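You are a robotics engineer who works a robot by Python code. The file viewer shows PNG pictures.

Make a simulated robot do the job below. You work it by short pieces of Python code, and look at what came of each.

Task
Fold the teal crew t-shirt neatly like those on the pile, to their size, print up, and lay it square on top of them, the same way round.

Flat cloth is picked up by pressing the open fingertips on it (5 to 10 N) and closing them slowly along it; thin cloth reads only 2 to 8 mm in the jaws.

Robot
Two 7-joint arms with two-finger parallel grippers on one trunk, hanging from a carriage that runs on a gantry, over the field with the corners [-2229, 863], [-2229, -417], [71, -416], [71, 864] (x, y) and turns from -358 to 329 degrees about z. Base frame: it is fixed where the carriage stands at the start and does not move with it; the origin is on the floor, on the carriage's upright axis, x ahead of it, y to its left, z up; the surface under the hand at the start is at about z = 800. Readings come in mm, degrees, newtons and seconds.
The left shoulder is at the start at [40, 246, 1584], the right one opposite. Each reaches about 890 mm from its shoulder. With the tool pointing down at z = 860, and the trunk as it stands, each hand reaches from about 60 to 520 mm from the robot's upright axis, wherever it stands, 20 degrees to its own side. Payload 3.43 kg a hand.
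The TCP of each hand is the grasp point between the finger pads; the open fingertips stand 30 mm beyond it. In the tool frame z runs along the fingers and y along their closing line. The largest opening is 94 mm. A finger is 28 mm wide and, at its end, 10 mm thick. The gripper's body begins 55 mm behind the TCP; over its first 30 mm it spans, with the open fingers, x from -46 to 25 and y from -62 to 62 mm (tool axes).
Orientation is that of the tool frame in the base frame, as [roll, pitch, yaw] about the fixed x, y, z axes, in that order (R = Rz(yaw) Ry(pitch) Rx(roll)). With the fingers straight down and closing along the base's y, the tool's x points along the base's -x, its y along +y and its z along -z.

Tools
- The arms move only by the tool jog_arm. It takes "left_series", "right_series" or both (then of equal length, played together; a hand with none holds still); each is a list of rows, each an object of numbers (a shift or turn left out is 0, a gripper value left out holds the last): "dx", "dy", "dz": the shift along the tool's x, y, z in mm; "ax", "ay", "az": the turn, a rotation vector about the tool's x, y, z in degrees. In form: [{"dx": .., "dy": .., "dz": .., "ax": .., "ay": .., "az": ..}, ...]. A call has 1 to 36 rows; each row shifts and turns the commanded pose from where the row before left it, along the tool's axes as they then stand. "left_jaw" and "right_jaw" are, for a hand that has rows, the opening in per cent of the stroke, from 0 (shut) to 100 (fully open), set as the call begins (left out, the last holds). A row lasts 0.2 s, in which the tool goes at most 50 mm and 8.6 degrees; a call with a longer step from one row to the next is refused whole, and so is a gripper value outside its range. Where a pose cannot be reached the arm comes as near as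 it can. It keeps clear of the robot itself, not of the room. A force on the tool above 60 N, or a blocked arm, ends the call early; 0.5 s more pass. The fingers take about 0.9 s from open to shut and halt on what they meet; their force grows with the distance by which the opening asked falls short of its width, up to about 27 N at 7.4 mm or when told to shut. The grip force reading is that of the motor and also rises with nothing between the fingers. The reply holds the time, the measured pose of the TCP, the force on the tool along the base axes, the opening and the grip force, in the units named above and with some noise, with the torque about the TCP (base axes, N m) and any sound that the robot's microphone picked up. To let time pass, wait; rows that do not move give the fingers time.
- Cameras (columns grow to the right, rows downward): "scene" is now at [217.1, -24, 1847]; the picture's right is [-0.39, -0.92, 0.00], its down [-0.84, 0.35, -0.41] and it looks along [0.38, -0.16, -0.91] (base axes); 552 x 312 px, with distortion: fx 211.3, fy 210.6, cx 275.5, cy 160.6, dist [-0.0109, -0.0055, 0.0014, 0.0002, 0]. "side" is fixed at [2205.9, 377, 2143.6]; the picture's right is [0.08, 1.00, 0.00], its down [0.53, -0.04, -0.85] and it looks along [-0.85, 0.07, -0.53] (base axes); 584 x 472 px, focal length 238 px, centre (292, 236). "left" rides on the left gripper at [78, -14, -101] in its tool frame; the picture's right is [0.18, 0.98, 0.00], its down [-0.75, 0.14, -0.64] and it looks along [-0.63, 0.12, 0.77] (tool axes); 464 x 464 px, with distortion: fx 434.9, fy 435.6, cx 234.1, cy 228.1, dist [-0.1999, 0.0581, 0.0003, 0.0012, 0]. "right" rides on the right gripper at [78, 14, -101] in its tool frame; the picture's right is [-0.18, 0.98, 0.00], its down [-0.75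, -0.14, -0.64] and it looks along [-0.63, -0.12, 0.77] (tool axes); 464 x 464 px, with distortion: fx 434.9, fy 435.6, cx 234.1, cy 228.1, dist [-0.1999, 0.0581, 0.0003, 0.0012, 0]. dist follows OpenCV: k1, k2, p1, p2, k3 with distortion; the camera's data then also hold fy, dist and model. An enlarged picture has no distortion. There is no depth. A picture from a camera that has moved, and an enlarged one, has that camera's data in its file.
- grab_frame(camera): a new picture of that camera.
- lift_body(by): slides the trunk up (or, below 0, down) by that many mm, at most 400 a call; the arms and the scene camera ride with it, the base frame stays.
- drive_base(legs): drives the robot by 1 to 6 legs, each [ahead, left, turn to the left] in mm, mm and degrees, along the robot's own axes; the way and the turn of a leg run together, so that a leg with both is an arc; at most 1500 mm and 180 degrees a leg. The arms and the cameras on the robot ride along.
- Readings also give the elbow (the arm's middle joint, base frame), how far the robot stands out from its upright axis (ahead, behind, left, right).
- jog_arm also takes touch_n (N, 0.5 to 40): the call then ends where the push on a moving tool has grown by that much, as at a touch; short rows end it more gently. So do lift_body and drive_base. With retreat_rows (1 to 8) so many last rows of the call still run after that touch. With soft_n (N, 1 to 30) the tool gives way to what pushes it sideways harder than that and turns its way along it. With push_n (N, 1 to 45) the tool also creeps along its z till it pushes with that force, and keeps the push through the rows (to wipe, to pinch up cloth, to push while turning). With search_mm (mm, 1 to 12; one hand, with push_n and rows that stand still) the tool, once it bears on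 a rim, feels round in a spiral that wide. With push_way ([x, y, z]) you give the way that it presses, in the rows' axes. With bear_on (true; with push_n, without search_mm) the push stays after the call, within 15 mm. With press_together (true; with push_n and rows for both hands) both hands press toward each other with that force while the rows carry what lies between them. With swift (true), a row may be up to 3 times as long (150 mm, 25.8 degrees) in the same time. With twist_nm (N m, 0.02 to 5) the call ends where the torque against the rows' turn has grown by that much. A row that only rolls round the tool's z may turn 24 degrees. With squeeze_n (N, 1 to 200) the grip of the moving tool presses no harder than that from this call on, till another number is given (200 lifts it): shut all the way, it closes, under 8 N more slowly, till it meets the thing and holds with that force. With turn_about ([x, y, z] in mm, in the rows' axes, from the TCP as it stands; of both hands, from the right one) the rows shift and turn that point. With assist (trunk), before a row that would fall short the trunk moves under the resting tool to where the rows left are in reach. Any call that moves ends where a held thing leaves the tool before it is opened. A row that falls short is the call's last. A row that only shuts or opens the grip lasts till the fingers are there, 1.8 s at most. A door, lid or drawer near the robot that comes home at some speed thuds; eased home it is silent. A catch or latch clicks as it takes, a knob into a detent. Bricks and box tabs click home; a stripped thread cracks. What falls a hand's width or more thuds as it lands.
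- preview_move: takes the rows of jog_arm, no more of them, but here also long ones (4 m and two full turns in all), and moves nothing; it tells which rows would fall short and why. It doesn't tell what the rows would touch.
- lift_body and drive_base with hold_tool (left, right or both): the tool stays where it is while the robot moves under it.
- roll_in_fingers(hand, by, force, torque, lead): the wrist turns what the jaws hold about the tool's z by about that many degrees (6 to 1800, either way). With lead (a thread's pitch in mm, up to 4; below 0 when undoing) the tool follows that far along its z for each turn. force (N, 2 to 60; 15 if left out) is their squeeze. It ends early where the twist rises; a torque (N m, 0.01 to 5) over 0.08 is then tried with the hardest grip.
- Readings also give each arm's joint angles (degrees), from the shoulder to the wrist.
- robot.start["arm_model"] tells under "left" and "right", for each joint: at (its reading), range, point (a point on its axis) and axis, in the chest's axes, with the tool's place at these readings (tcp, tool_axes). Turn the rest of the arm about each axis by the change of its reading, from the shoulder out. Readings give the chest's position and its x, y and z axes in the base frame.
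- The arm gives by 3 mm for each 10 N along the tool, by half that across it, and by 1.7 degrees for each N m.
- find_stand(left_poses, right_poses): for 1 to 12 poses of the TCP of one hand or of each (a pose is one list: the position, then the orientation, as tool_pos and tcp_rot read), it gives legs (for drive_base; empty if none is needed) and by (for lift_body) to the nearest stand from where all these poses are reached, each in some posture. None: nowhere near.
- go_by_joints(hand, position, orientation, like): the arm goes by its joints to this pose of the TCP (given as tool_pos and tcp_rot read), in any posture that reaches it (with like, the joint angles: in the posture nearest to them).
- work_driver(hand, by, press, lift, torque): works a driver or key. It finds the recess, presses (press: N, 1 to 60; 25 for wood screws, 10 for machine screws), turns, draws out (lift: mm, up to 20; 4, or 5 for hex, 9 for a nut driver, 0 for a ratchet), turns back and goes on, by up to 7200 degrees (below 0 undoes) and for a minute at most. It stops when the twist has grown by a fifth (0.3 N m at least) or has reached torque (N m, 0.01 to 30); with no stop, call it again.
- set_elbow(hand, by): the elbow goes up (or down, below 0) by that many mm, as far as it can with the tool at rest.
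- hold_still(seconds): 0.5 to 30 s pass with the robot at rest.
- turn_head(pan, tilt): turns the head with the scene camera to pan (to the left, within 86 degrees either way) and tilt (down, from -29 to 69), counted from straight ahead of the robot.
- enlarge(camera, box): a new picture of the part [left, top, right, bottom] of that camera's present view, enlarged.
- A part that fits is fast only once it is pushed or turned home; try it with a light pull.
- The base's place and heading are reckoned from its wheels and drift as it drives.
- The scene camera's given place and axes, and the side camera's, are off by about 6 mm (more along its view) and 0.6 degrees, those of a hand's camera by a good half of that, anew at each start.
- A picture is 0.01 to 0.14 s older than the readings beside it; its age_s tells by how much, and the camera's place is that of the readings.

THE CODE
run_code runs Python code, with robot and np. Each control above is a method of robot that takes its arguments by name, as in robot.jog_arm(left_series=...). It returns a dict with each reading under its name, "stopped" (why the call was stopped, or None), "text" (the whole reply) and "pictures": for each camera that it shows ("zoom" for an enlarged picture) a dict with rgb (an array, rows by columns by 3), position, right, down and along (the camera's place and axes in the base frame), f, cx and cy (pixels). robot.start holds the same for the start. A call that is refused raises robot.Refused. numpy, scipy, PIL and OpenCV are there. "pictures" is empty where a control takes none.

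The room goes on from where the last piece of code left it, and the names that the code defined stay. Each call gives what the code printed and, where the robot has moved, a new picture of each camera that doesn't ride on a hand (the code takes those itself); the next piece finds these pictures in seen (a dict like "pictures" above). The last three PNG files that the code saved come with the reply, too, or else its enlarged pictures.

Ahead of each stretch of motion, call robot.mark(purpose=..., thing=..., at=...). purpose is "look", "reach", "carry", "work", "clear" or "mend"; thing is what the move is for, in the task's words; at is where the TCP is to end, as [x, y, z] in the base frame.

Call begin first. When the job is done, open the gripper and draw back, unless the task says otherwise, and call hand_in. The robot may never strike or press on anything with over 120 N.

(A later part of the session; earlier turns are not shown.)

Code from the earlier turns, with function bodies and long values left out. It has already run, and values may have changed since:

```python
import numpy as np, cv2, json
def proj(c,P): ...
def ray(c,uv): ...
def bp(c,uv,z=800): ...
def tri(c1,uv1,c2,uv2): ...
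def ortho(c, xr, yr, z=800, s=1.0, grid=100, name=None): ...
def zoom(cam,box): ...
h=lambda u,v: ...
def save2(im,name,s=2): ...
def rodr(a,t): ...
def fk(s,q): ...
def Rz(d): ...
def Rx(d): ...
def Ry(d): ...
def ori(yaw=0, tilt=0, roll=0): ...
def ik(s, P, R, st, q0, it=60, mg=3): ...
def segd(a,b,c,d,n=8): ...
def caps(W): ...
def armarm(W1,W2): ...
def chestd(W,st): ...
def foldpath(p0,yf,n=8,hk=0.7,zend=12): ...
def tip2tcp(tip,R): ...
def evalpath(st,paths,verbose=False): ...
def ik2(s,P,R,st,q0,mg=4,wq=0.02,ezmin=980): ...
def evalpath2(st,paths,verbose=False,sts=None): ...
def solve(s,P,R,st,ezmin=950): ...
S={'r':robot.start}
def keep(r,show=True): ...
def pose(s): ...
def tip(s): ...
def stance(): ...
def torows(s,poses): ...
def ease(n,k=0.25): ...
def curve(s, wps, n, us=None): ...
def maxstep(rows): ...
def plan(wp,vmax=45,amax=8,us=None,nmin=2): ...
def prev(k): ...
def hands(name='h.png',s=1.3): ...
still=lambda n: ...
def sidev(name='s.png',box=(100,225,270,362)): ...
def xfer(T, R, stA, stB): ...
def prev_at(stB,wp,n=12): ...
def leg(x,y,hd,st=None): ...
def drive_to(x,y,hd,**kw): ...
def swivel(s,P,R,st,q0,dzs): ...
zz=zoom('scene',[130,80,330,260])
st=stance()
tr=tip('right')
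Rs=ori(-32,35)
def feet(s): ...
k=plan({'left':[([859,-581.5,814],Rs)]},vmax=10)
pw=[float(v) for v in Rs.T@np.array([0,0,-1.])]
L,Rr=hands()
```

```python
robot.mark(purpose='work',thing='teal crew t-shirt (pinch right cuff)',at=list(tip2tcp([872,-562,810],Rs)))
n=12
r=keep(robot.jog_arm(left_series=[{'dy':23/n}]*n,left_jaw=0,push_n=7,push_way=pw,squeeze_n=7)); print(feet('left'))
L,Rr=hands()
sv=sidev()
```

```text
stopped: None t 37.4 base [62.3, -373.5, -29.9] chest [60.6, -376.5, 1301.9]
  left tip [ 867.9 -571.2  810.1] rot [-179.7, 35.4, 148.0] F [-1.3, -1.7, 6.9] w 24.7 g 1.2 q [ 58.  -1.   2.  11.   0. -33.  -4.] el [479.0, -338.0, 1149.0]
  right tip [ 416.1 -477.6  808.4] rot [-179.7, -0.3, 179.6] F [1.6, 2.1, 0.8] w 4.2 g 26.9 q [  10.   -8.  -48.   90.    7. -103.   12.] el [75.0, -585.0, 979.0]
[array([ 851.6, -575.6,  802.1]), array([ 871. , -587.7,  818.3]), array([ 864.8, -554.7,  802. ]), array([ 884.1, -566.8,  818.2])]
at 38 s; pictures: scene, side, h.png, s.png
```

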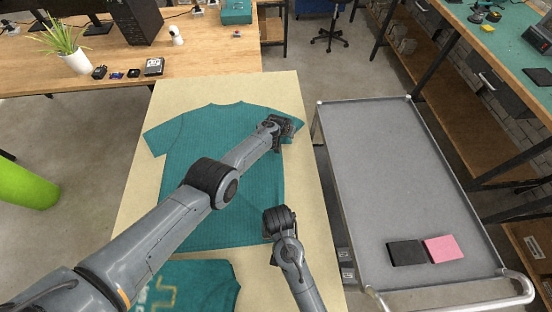

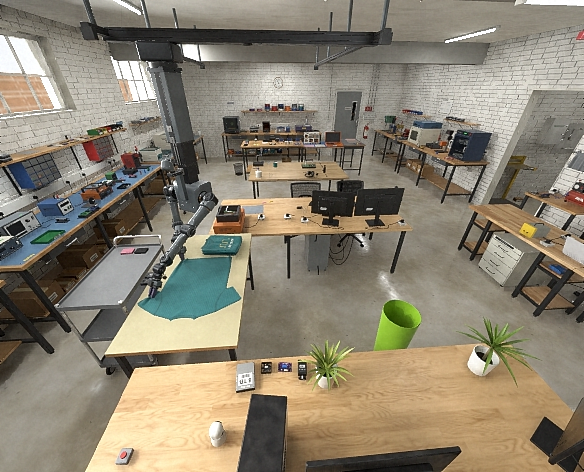

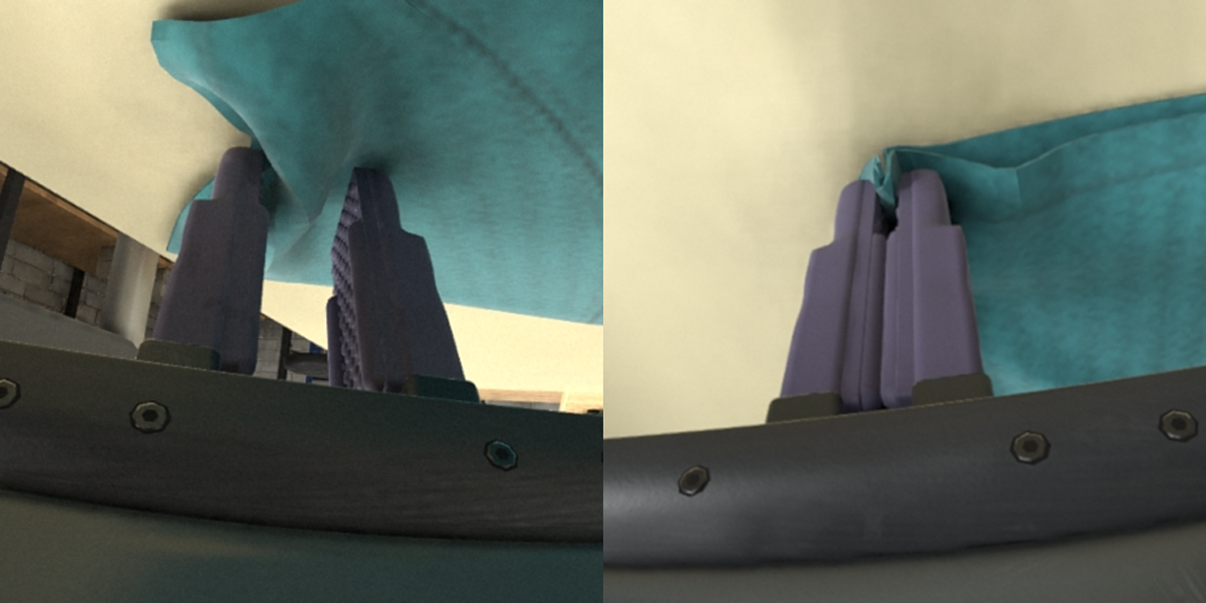

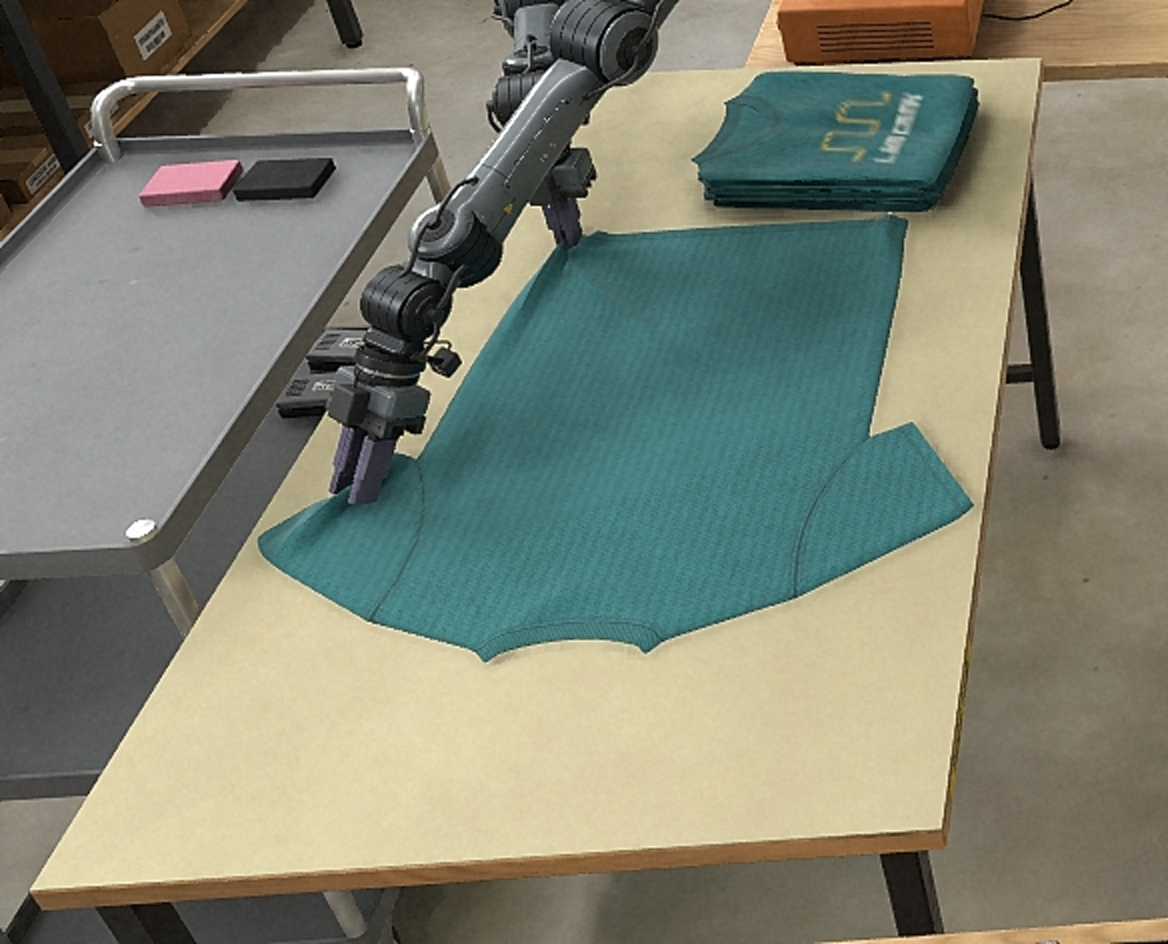

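```python
print(r['text'][-300:])
n=6
d=Rs.T@np.array([0.5,9.5,0])/n
r=keep(robot.jog_arm(left_series=[dict(dx=float(d[0]),dy=float(d[1]),dz=float(d[2]))]*n,left_jaw=0,push_n=7,push_way=pw,squeeze_n=7)); print(feet('left')); print(r['text'][-200:])
L,Rr=hands()
```

```text
[20.0, -10.0]
trunk travel left (down, up): [-455.0, 326.0]
robot x, y, heading: [62.3, -373.5, -29.9]
stands out: [810.0, 90.0, 300.0, 310.0]
chest position: [60.6, -376.5, 1301.9]
chest axes: [[0.8668, -0.4987, 0.0006], [0.4987, 0.8668, 0.0002], [-0.0006, 0.0001, 1.0]]
head pan, tilt: [25.0, 59.9]
stopped: None t 39.8 base [62.3, -373.5, -29.9] chest [60.8, -376.7, 1302.5]
  left tip [ 868.3 -562.9  810.1] rot [180.0, 35.4, 147.9] F [1.1, -1.7, 7.2] w 4.9 g 8.3 q [ 63.   1. -15.   1. -10. -27.  16.] el [491.0, -341.0, 1176.0]
  right tip [ 416.3 -477.9  808.6] rot [-179.7, -0.3, 179.6] F [-0.2, 0.6, 0.1] w 4.2 g 27.0 q [  10.   -8.  -48.   90.    7. -103.   13.] el [75.0, -585.0, 979.0]
[array([ 857.4, -558.9,  802. ]), array([ 876.7, -571.1,  818.3]), array([ 860. , -554.8,  802. ]), array([ 879.3, -566.9,  818.3])]
9]
stands out: [800.0, 90.0, 310.0, 310.0]
chest position: [60.8, -376.7, 1302.5]
chest axes: [[0.8668, -0.4987, 0.0008], [0.4987, 0.8668, 0.0001], [-0.0008, 0.0003, 1.0]]
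head pan, tilt: [25.0, 59.9]
at 40 s; pictures: scene, side, h.png
```

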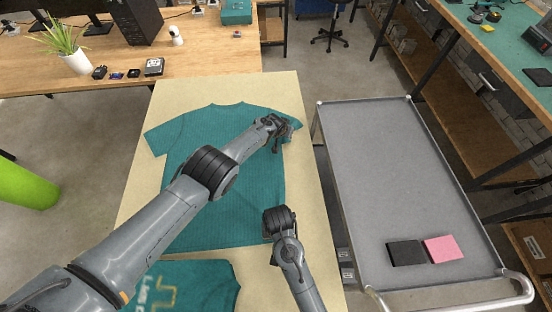

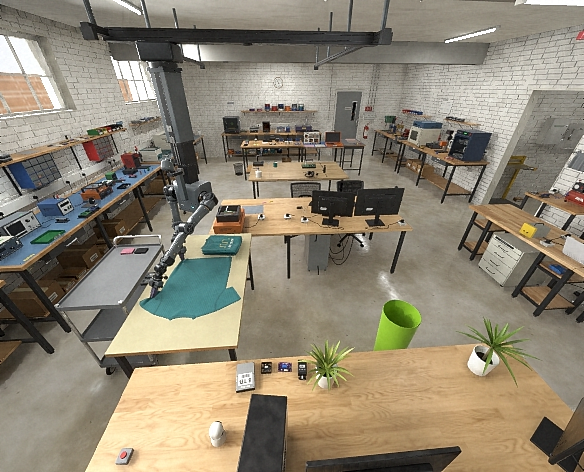

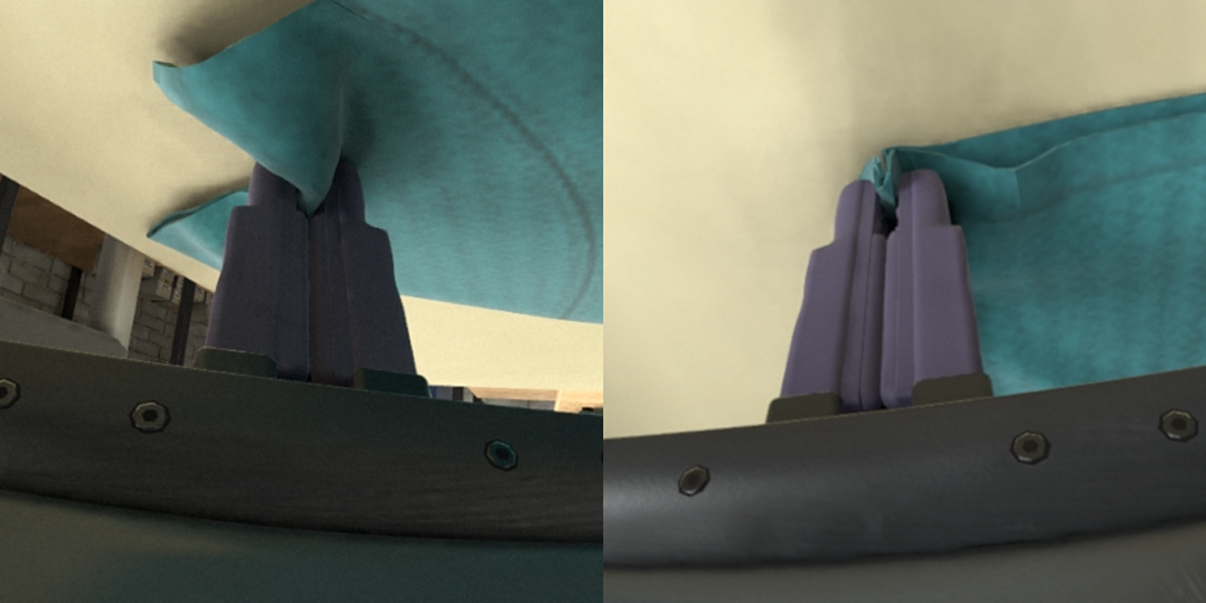

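```python
wp={'left':[([868,-548,840],ori(-28,35)),([872,-460,903],ori(-10,31))],'right':[([416,-476,816],ori()),([416,-467,828],ori())]}
k=plan(wp,vmax=20,us=[0,0.3,1]); prev(k)
```

```text
rows 11 every row is in reach
at 40 s; pictures: scene, side
```

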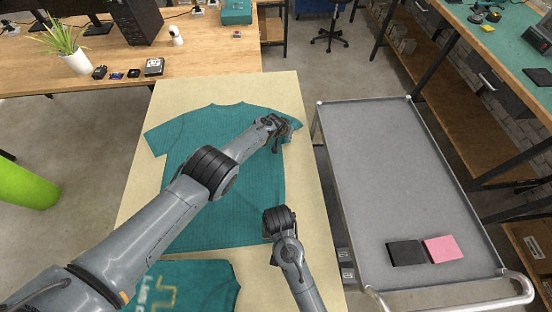

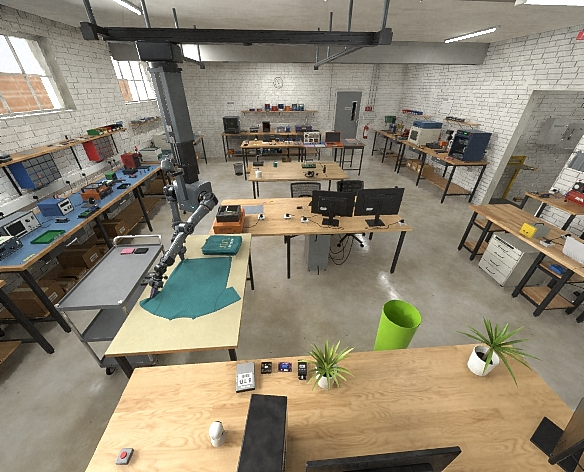

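```python
robot.mark(purpose='work',thing='teal crew t-shirt (fold right side in)',at=[865,-285,848])
k={a:still(2)+b for a,b in k.items()}
r=keep(robot.jog_arm(**k,left_jaw=0,right_jaw=0,squeeze_n=25)); print(r['text'][-100:])
L,Rr=hands()
sv=sidev()
zz=zoom('scene',[130,80,330,260]); ortho(zz,(300,1200),(-700,150),z=802,s=1,name='o2.png');
```

```text
stopped: None t 43.4 base [62.3, -373.5, -29.9] chest [59.9, -376.4, 1302.3]
  left tip [ 869.1 -458.2  898.6] rot [179.7, 30.5, 169.6] F [0.1, -1.4, -1.6] w 4.1 g 26.9 q [ 43.  17. -16.  58. -26. -68.  52.] el [473.0, -226.0, 1082.0]
  right tip [ 414.8 -470.7  824. ] rot [-179.8, -0.4, -179.9] F [0.0, 0.8, -0.7] w 4.2 g 27.1 q [  10.   -9.  -49.   92.    7. -106.   13.] el [78.0, -583.0, 980.0]
[[0.8667, -0.4988, -0.0001], [0.4988, 0.8667, 0.0], [0.0001, 0.0, 1.0]]
head pan, tilt: [25.0, 59.9]
at 45 s; pictures: scene, side, h.png, s.png, o2.png
```

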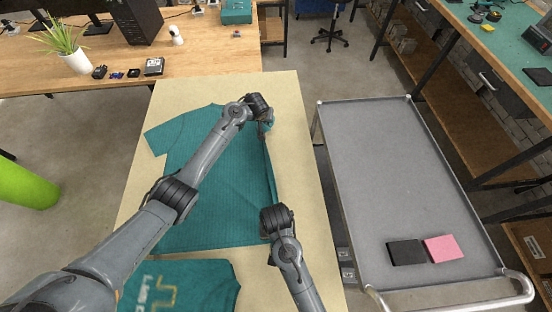

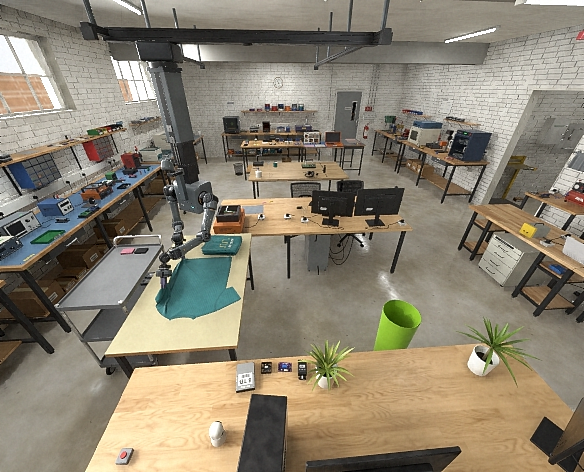

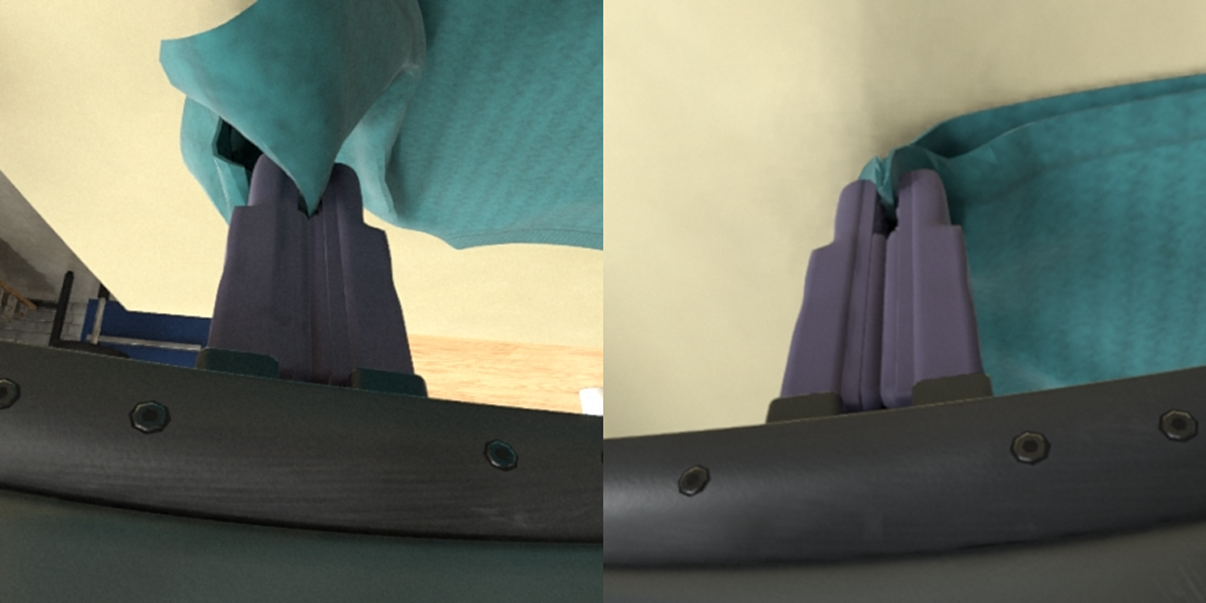

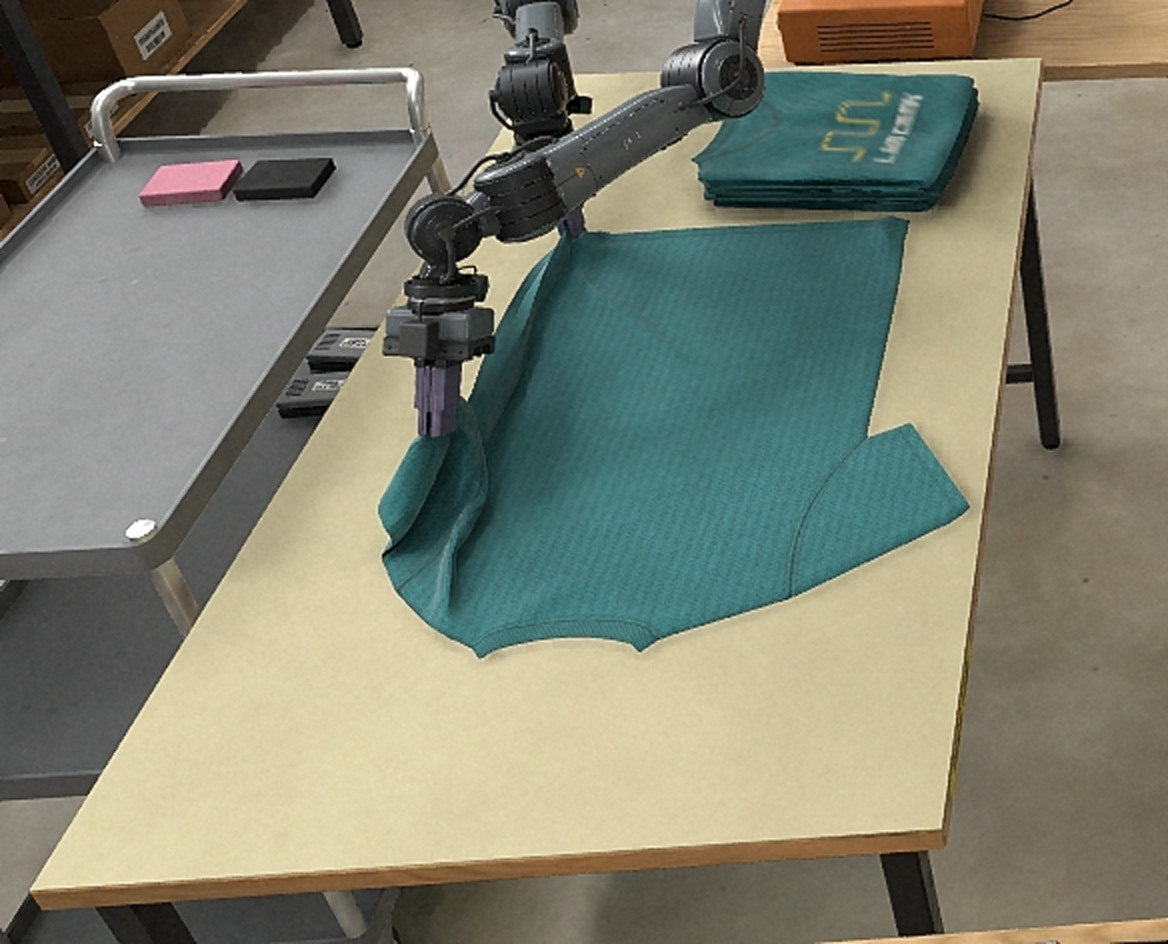

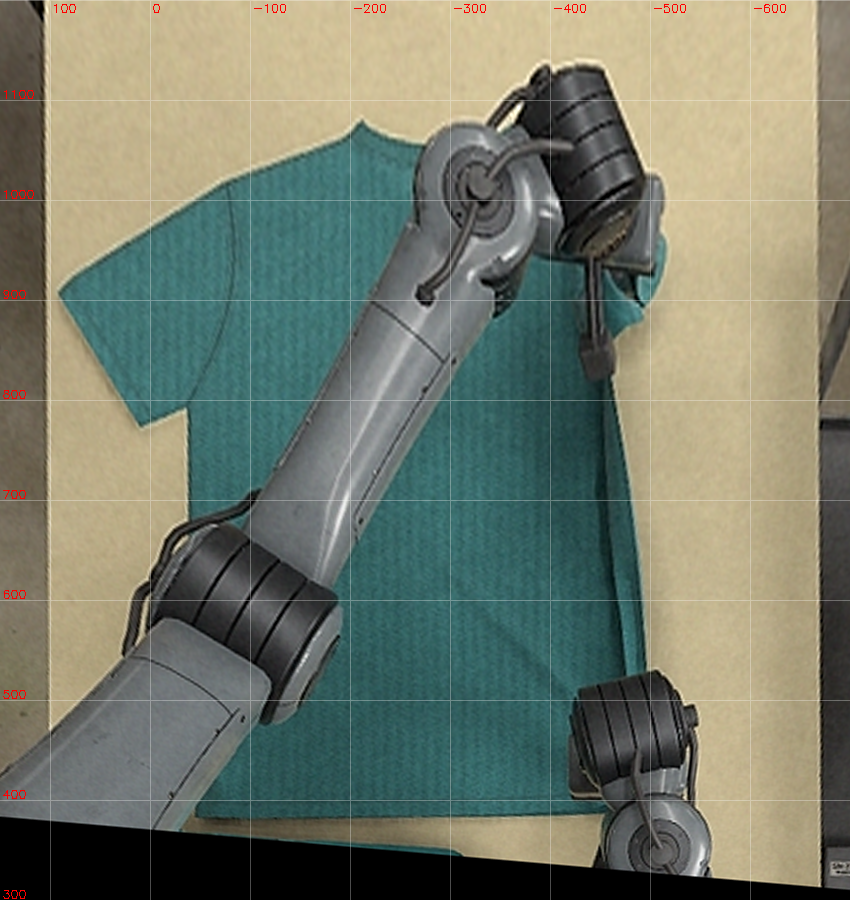

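```python
a1=zoom('side',[140,270,200,325]); save2(a1['rgb'],'a.png')
a2=zoom('scene',[225,85,305,165]); save2(a2['rgb'],'b.png',2.5)
Lz=robot.grab_frame(camera='left')['pictures']['left']; save2(Lz['rgb'],'c.png',2)
```

```text
at 45 s; pictures: a.png, b.png, c.png
```

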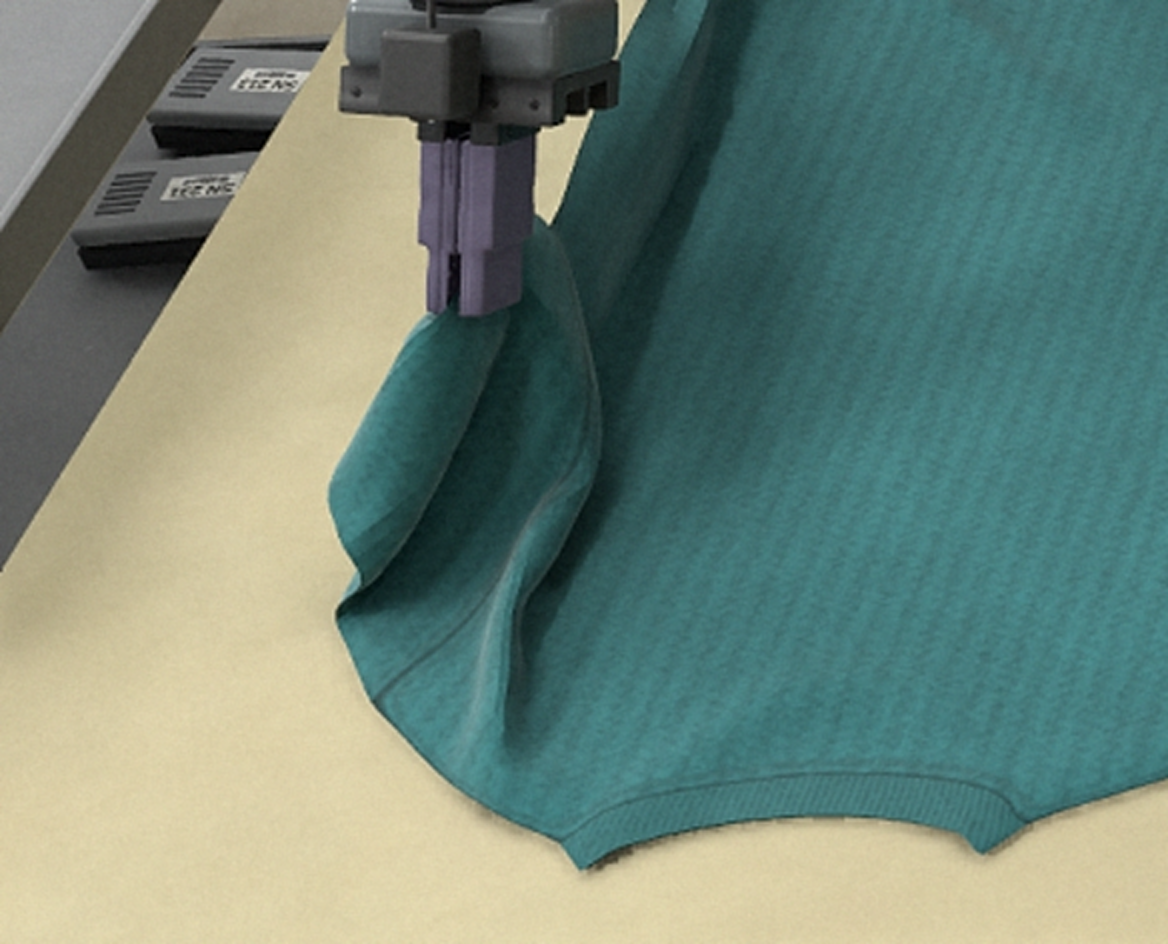

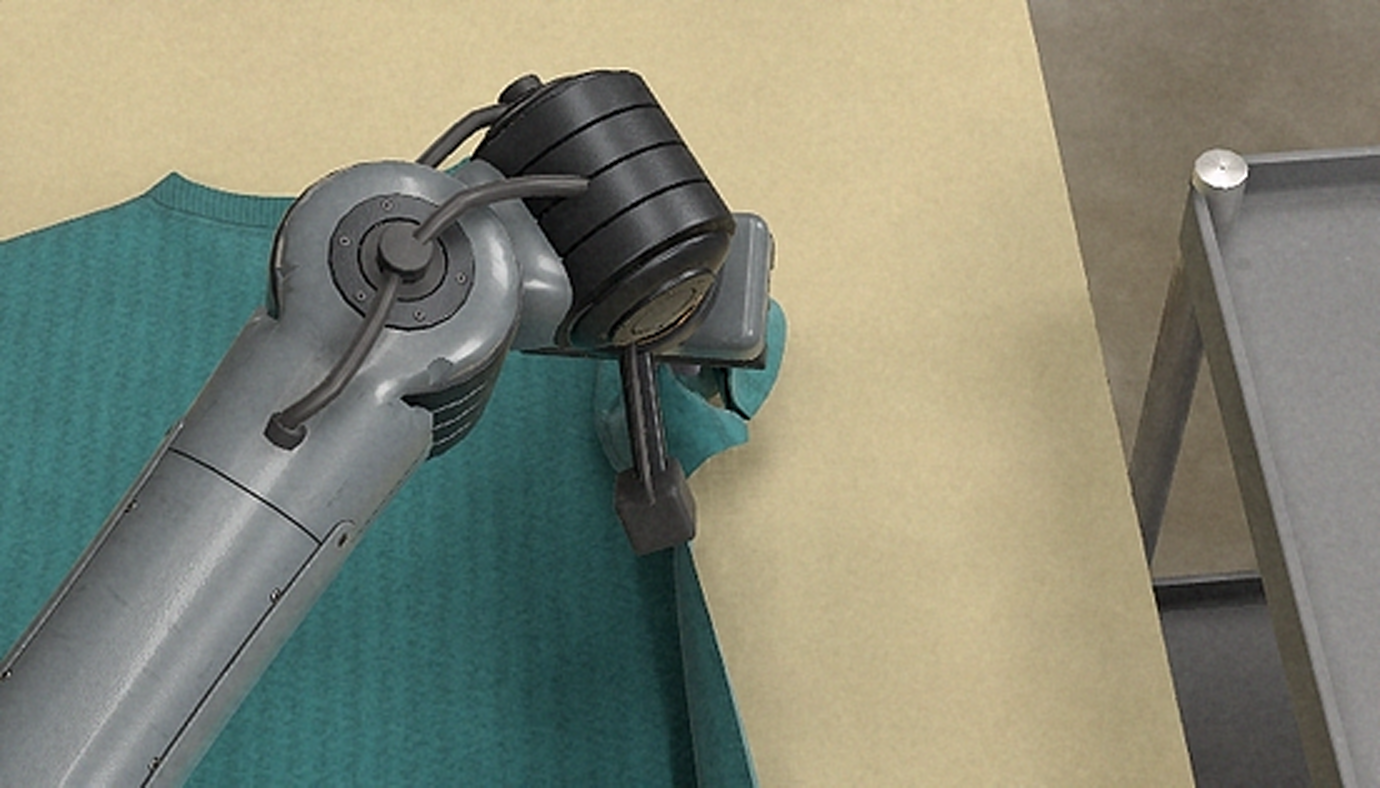

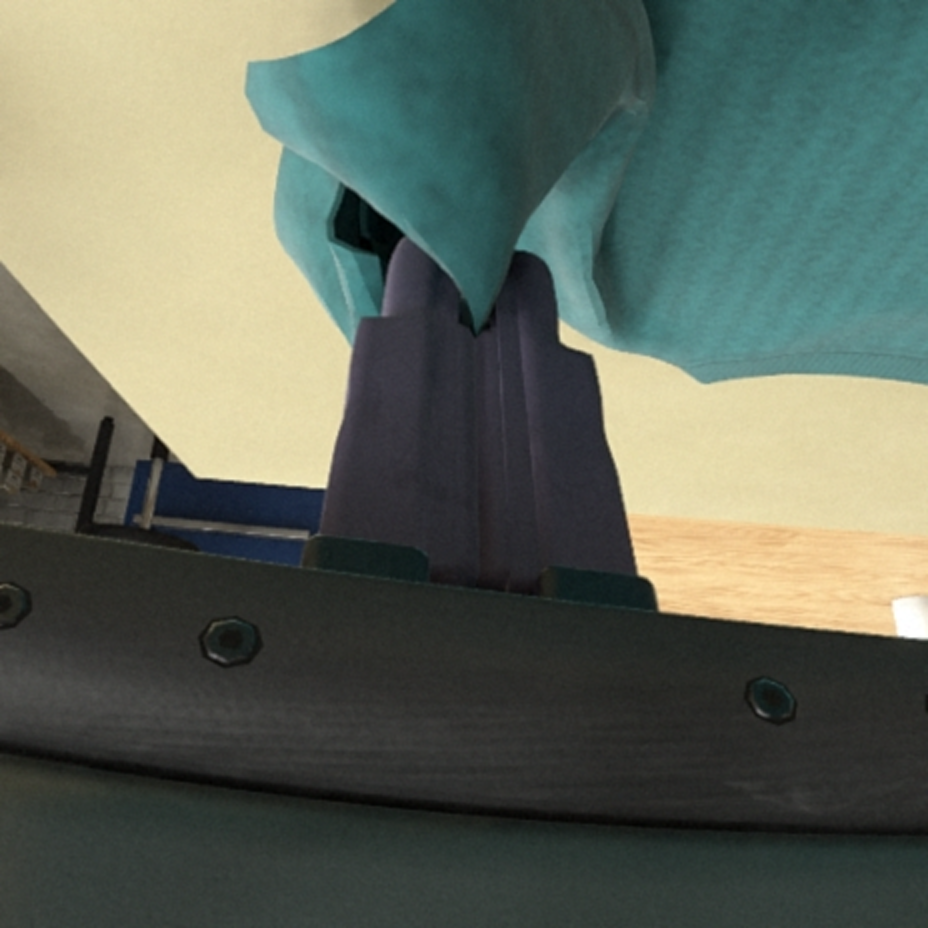

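```python
k=plan({'left':[([872,-466,936],ori(5,31))]},vmax=15); prev(k)
r=keep(robot.jog_arm(**k))
a1=zoom('side',[140,265,200,320]); save2(a1['rgb'],'a.png')
st=stance()
r=keep(drive_to(st[0]+3,st[1]+100,st[3]))
a1=zoom('side',[145,260,215,325]); save2(a1['rgb'],'b.png')
L,Rr=hands()
```

```text
rows 4 every row is in reach
stopped: None t 46.0 base [62.3, -373.5, -29.9] chest [60.0, -376.5, 1302.3]
  left tip [ 872.2 -465.6  936. ] rot [179.8, 30.9, -175.0] F [-0.1, 0.3, -0.6] w 4.1 g 27.2 q [ 47.  15. -20.  58. -16. -77.  60.] el [482.0, -248.0, 1099.0]
  right tip [ 415.1 -470.9  824. ] rot [-179.8, -0.3, -179.9] F [-0.3, 0.8, -1.5] w 4.2 g 27.5 q [  10.   -9.  -49.   92.    7. -106.   13.] el [78.0, -583.0, 980.0]
stopped: None t 48.5 base [62.9, -275.8, -29.9] chest [63.2, -276.6, 1302.3]
  left tip [ 875.3 -365.8  935.6] rot [179.9, 30.9, -175.0] F [-0.4, -1.4, 0.3] w 4.1 g 26.9 q [ 47.  15. -20.  58. -16. -77.  60.] el [485.0, -148.0, 1098.0]
  right tip [ 418.1 -370.6  823.8] rot [179.8, -0.3, -179.8] F [-1.0, 1.1, 0.8] w 4.2 g 27.4 q [  10.   -9.  -48.   92.    7. -105.   13.] el [80.0, -482.0, 980.0]
at 49 s; pictures: scene, side, a.png, b.png, h.png
```

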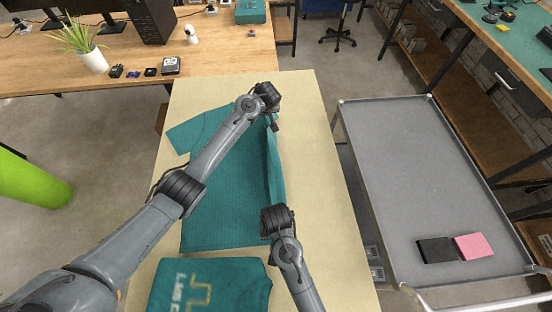

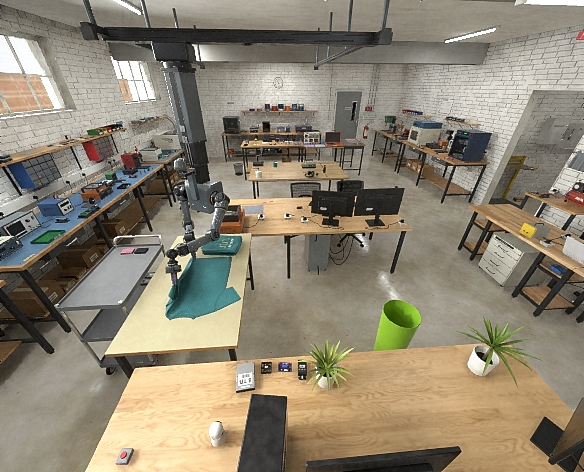

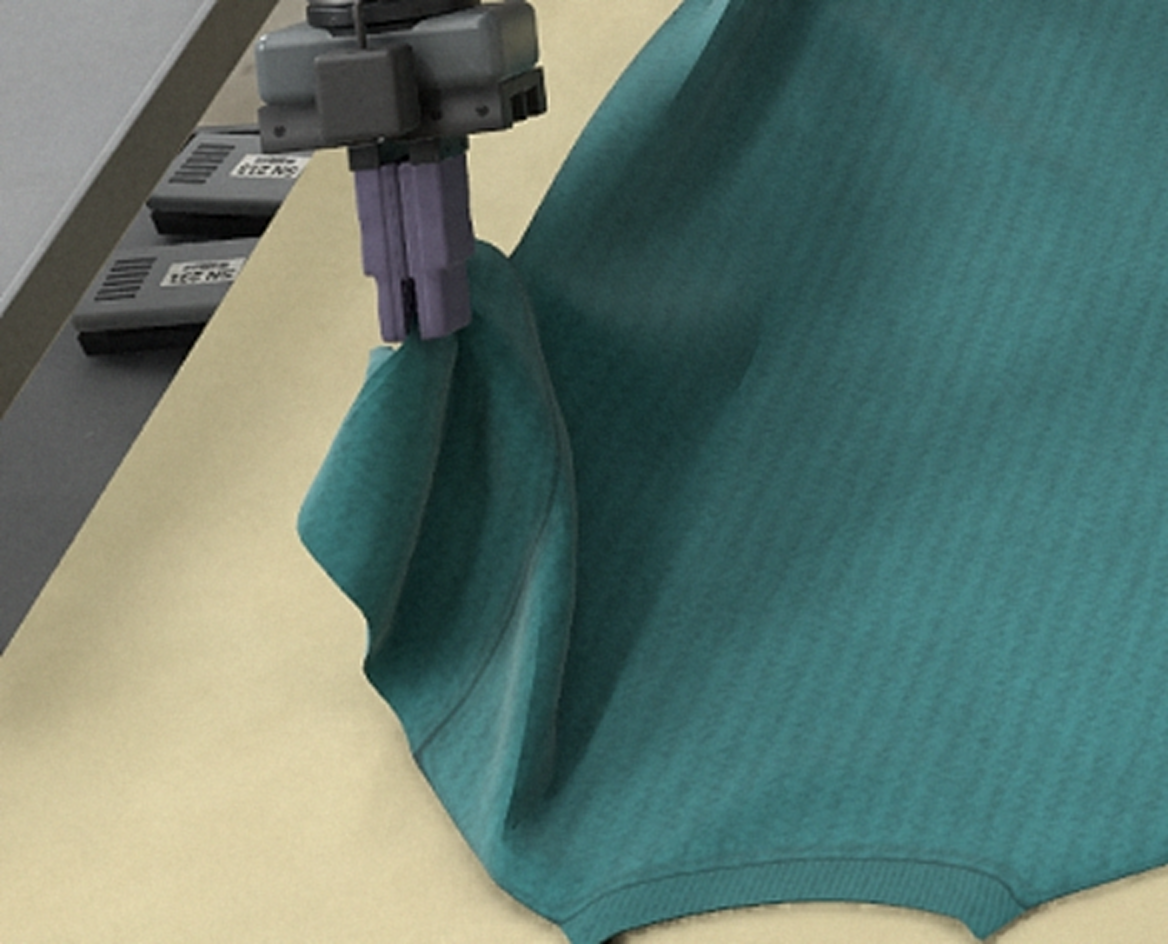

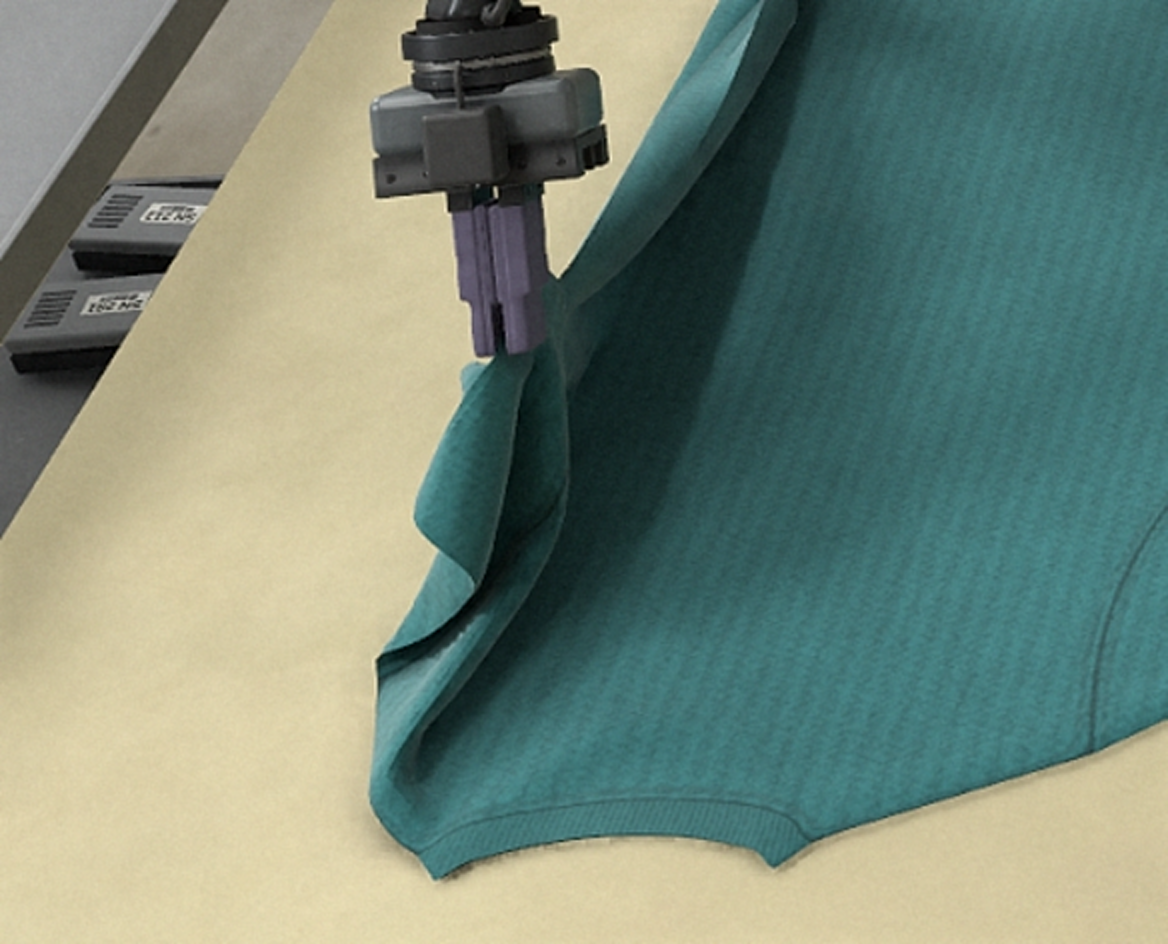

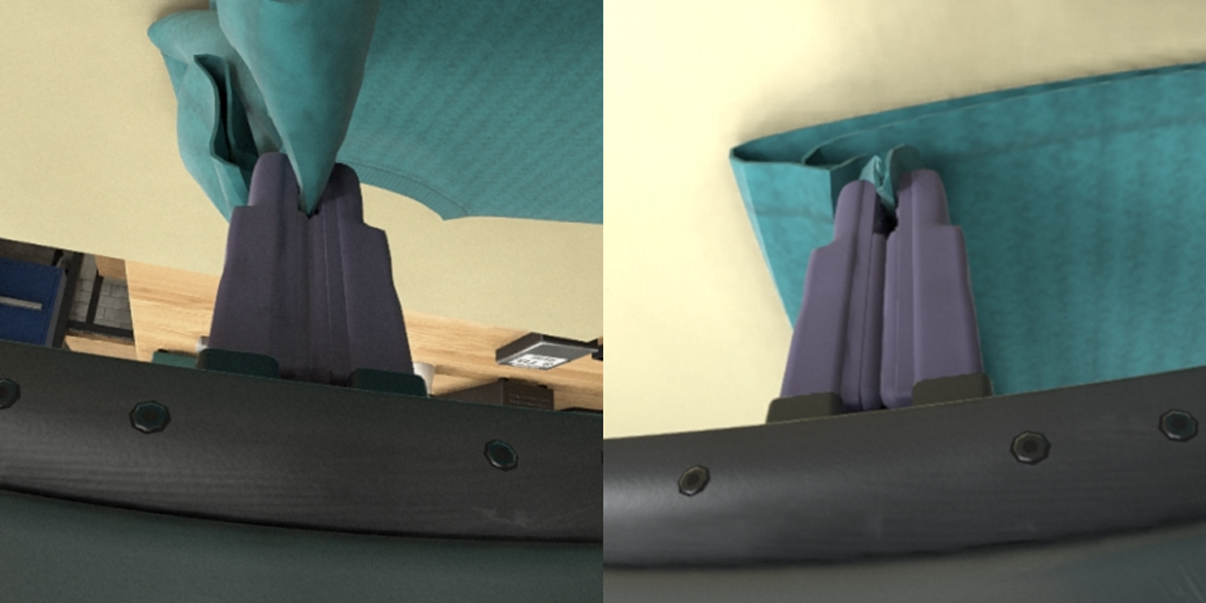

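```python
zz=zoom('scene',[150,85,330,265]); ortho(zz,(300,1200),(-700,150),z=802,s=1,name='o2.png');
ortho(Rr,(360,500),(-460,-300),z=805,s=4,grid=10,name='o1.png')
sv=sidev()
```

```text
at 49 s; pictures: o2.png, o1.png, s.png
```

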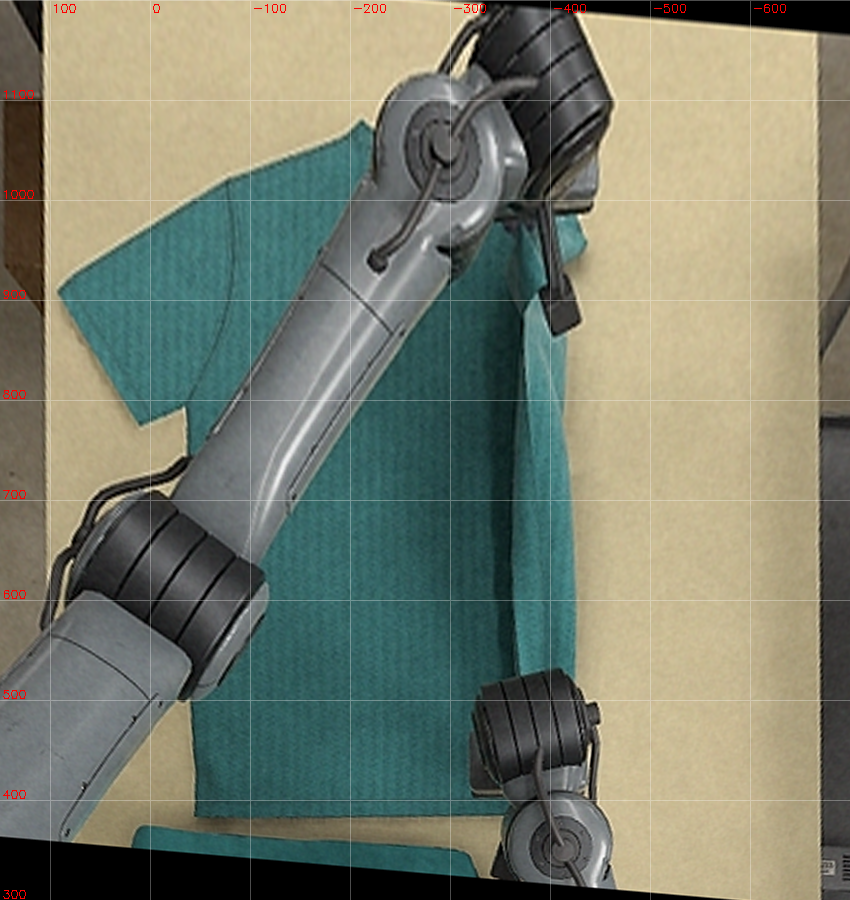

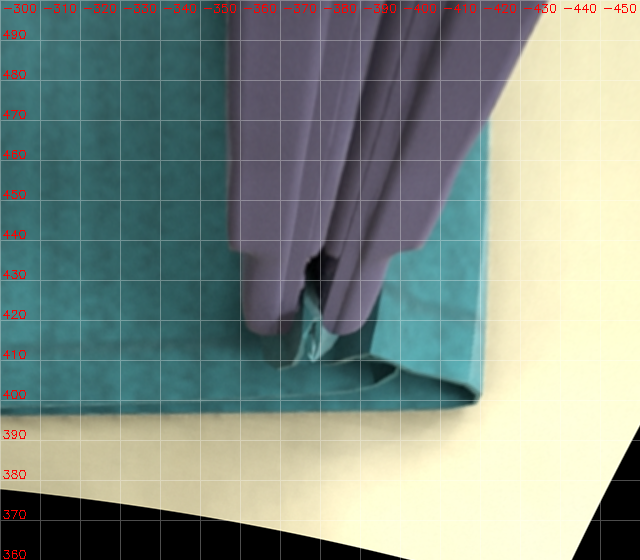

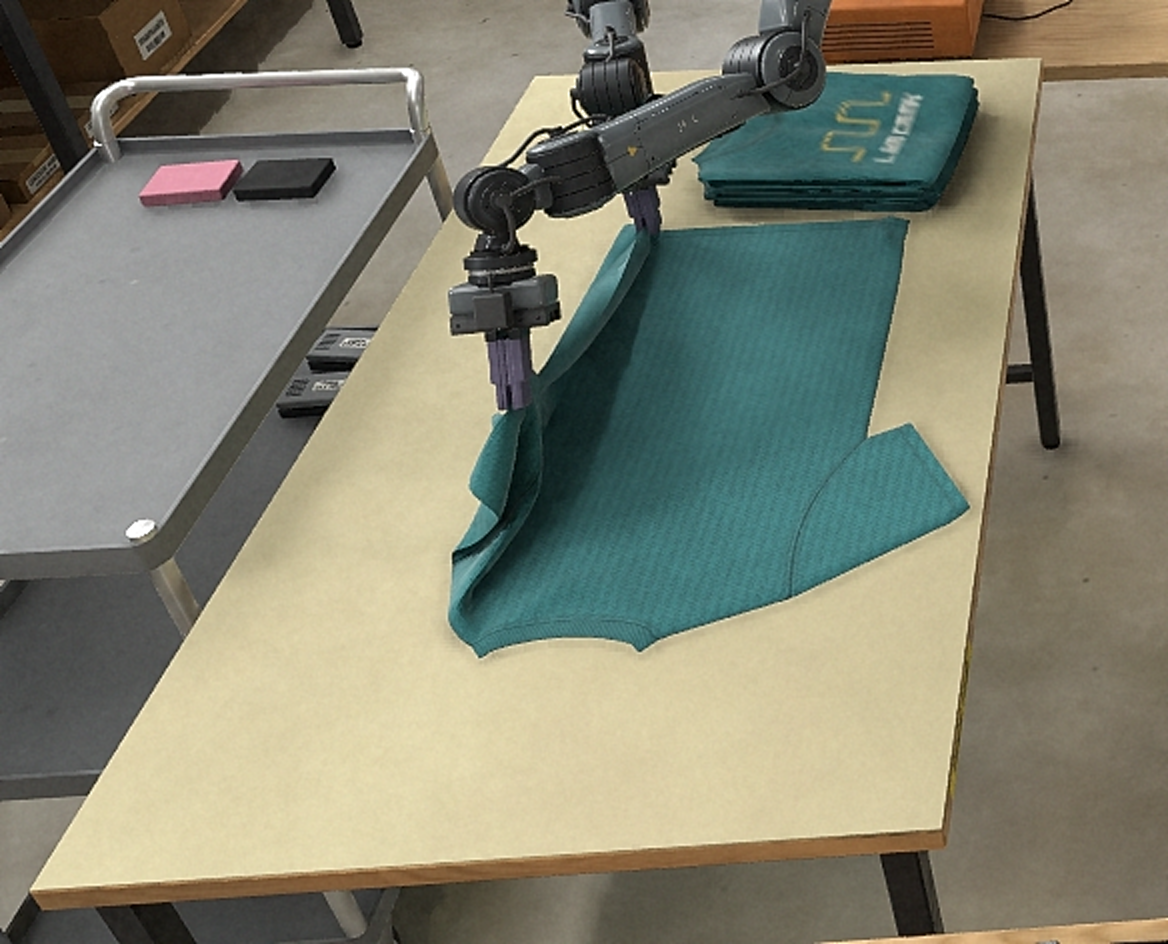

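```python
wp={'left':[([877,-325,905],ori(16,29)),([878,-293,860],ori(27,27)),([878,-281,824],ori(34,25))],'right':[([417,-369,822],ori()),([416.5,-367,819],ori()),([416,-365,816],ori())]}
k=plan(wp,vmax=20,us=[0,0.35,0.72,1]); prev(k)
r=keep(robot.jog_arm(**k))
L,Rr=hands()
sv=sidev()
zz=zoom('scene',[150,85,330,265]); ortho(zz,(300,1200),(-700,150),z=802,s=1,name='o2.png');
```

```text
rows 10 every row is in reach
stopped: None t 51.2 base [62.9, -275.6, -29.9] chest [63.4, -276.4, 1302.3]
  left tip [ 878.5 -280.7  823.8] rot [179.8, 25.0, -146.0] F [-0.1, -1.3, 0.9] w 4.1 g 26.8 q [ 51.  12. -21.  31.  -1. -70.  71.] el [492.0, -168.9, 1116.0]
  right tip [ 416.  -365.1  816.1] rot [179.8, -0.3, -179.8] F [0.5, 0.5, 1.6] w 4.2 g 26.5 q [  10.   -9.  -49.   91.    7. -104.   13.] el [78.0, -480.0, 979.0]
at 51 s; pictures: scene, side, h.png, s.png, o2.png
```

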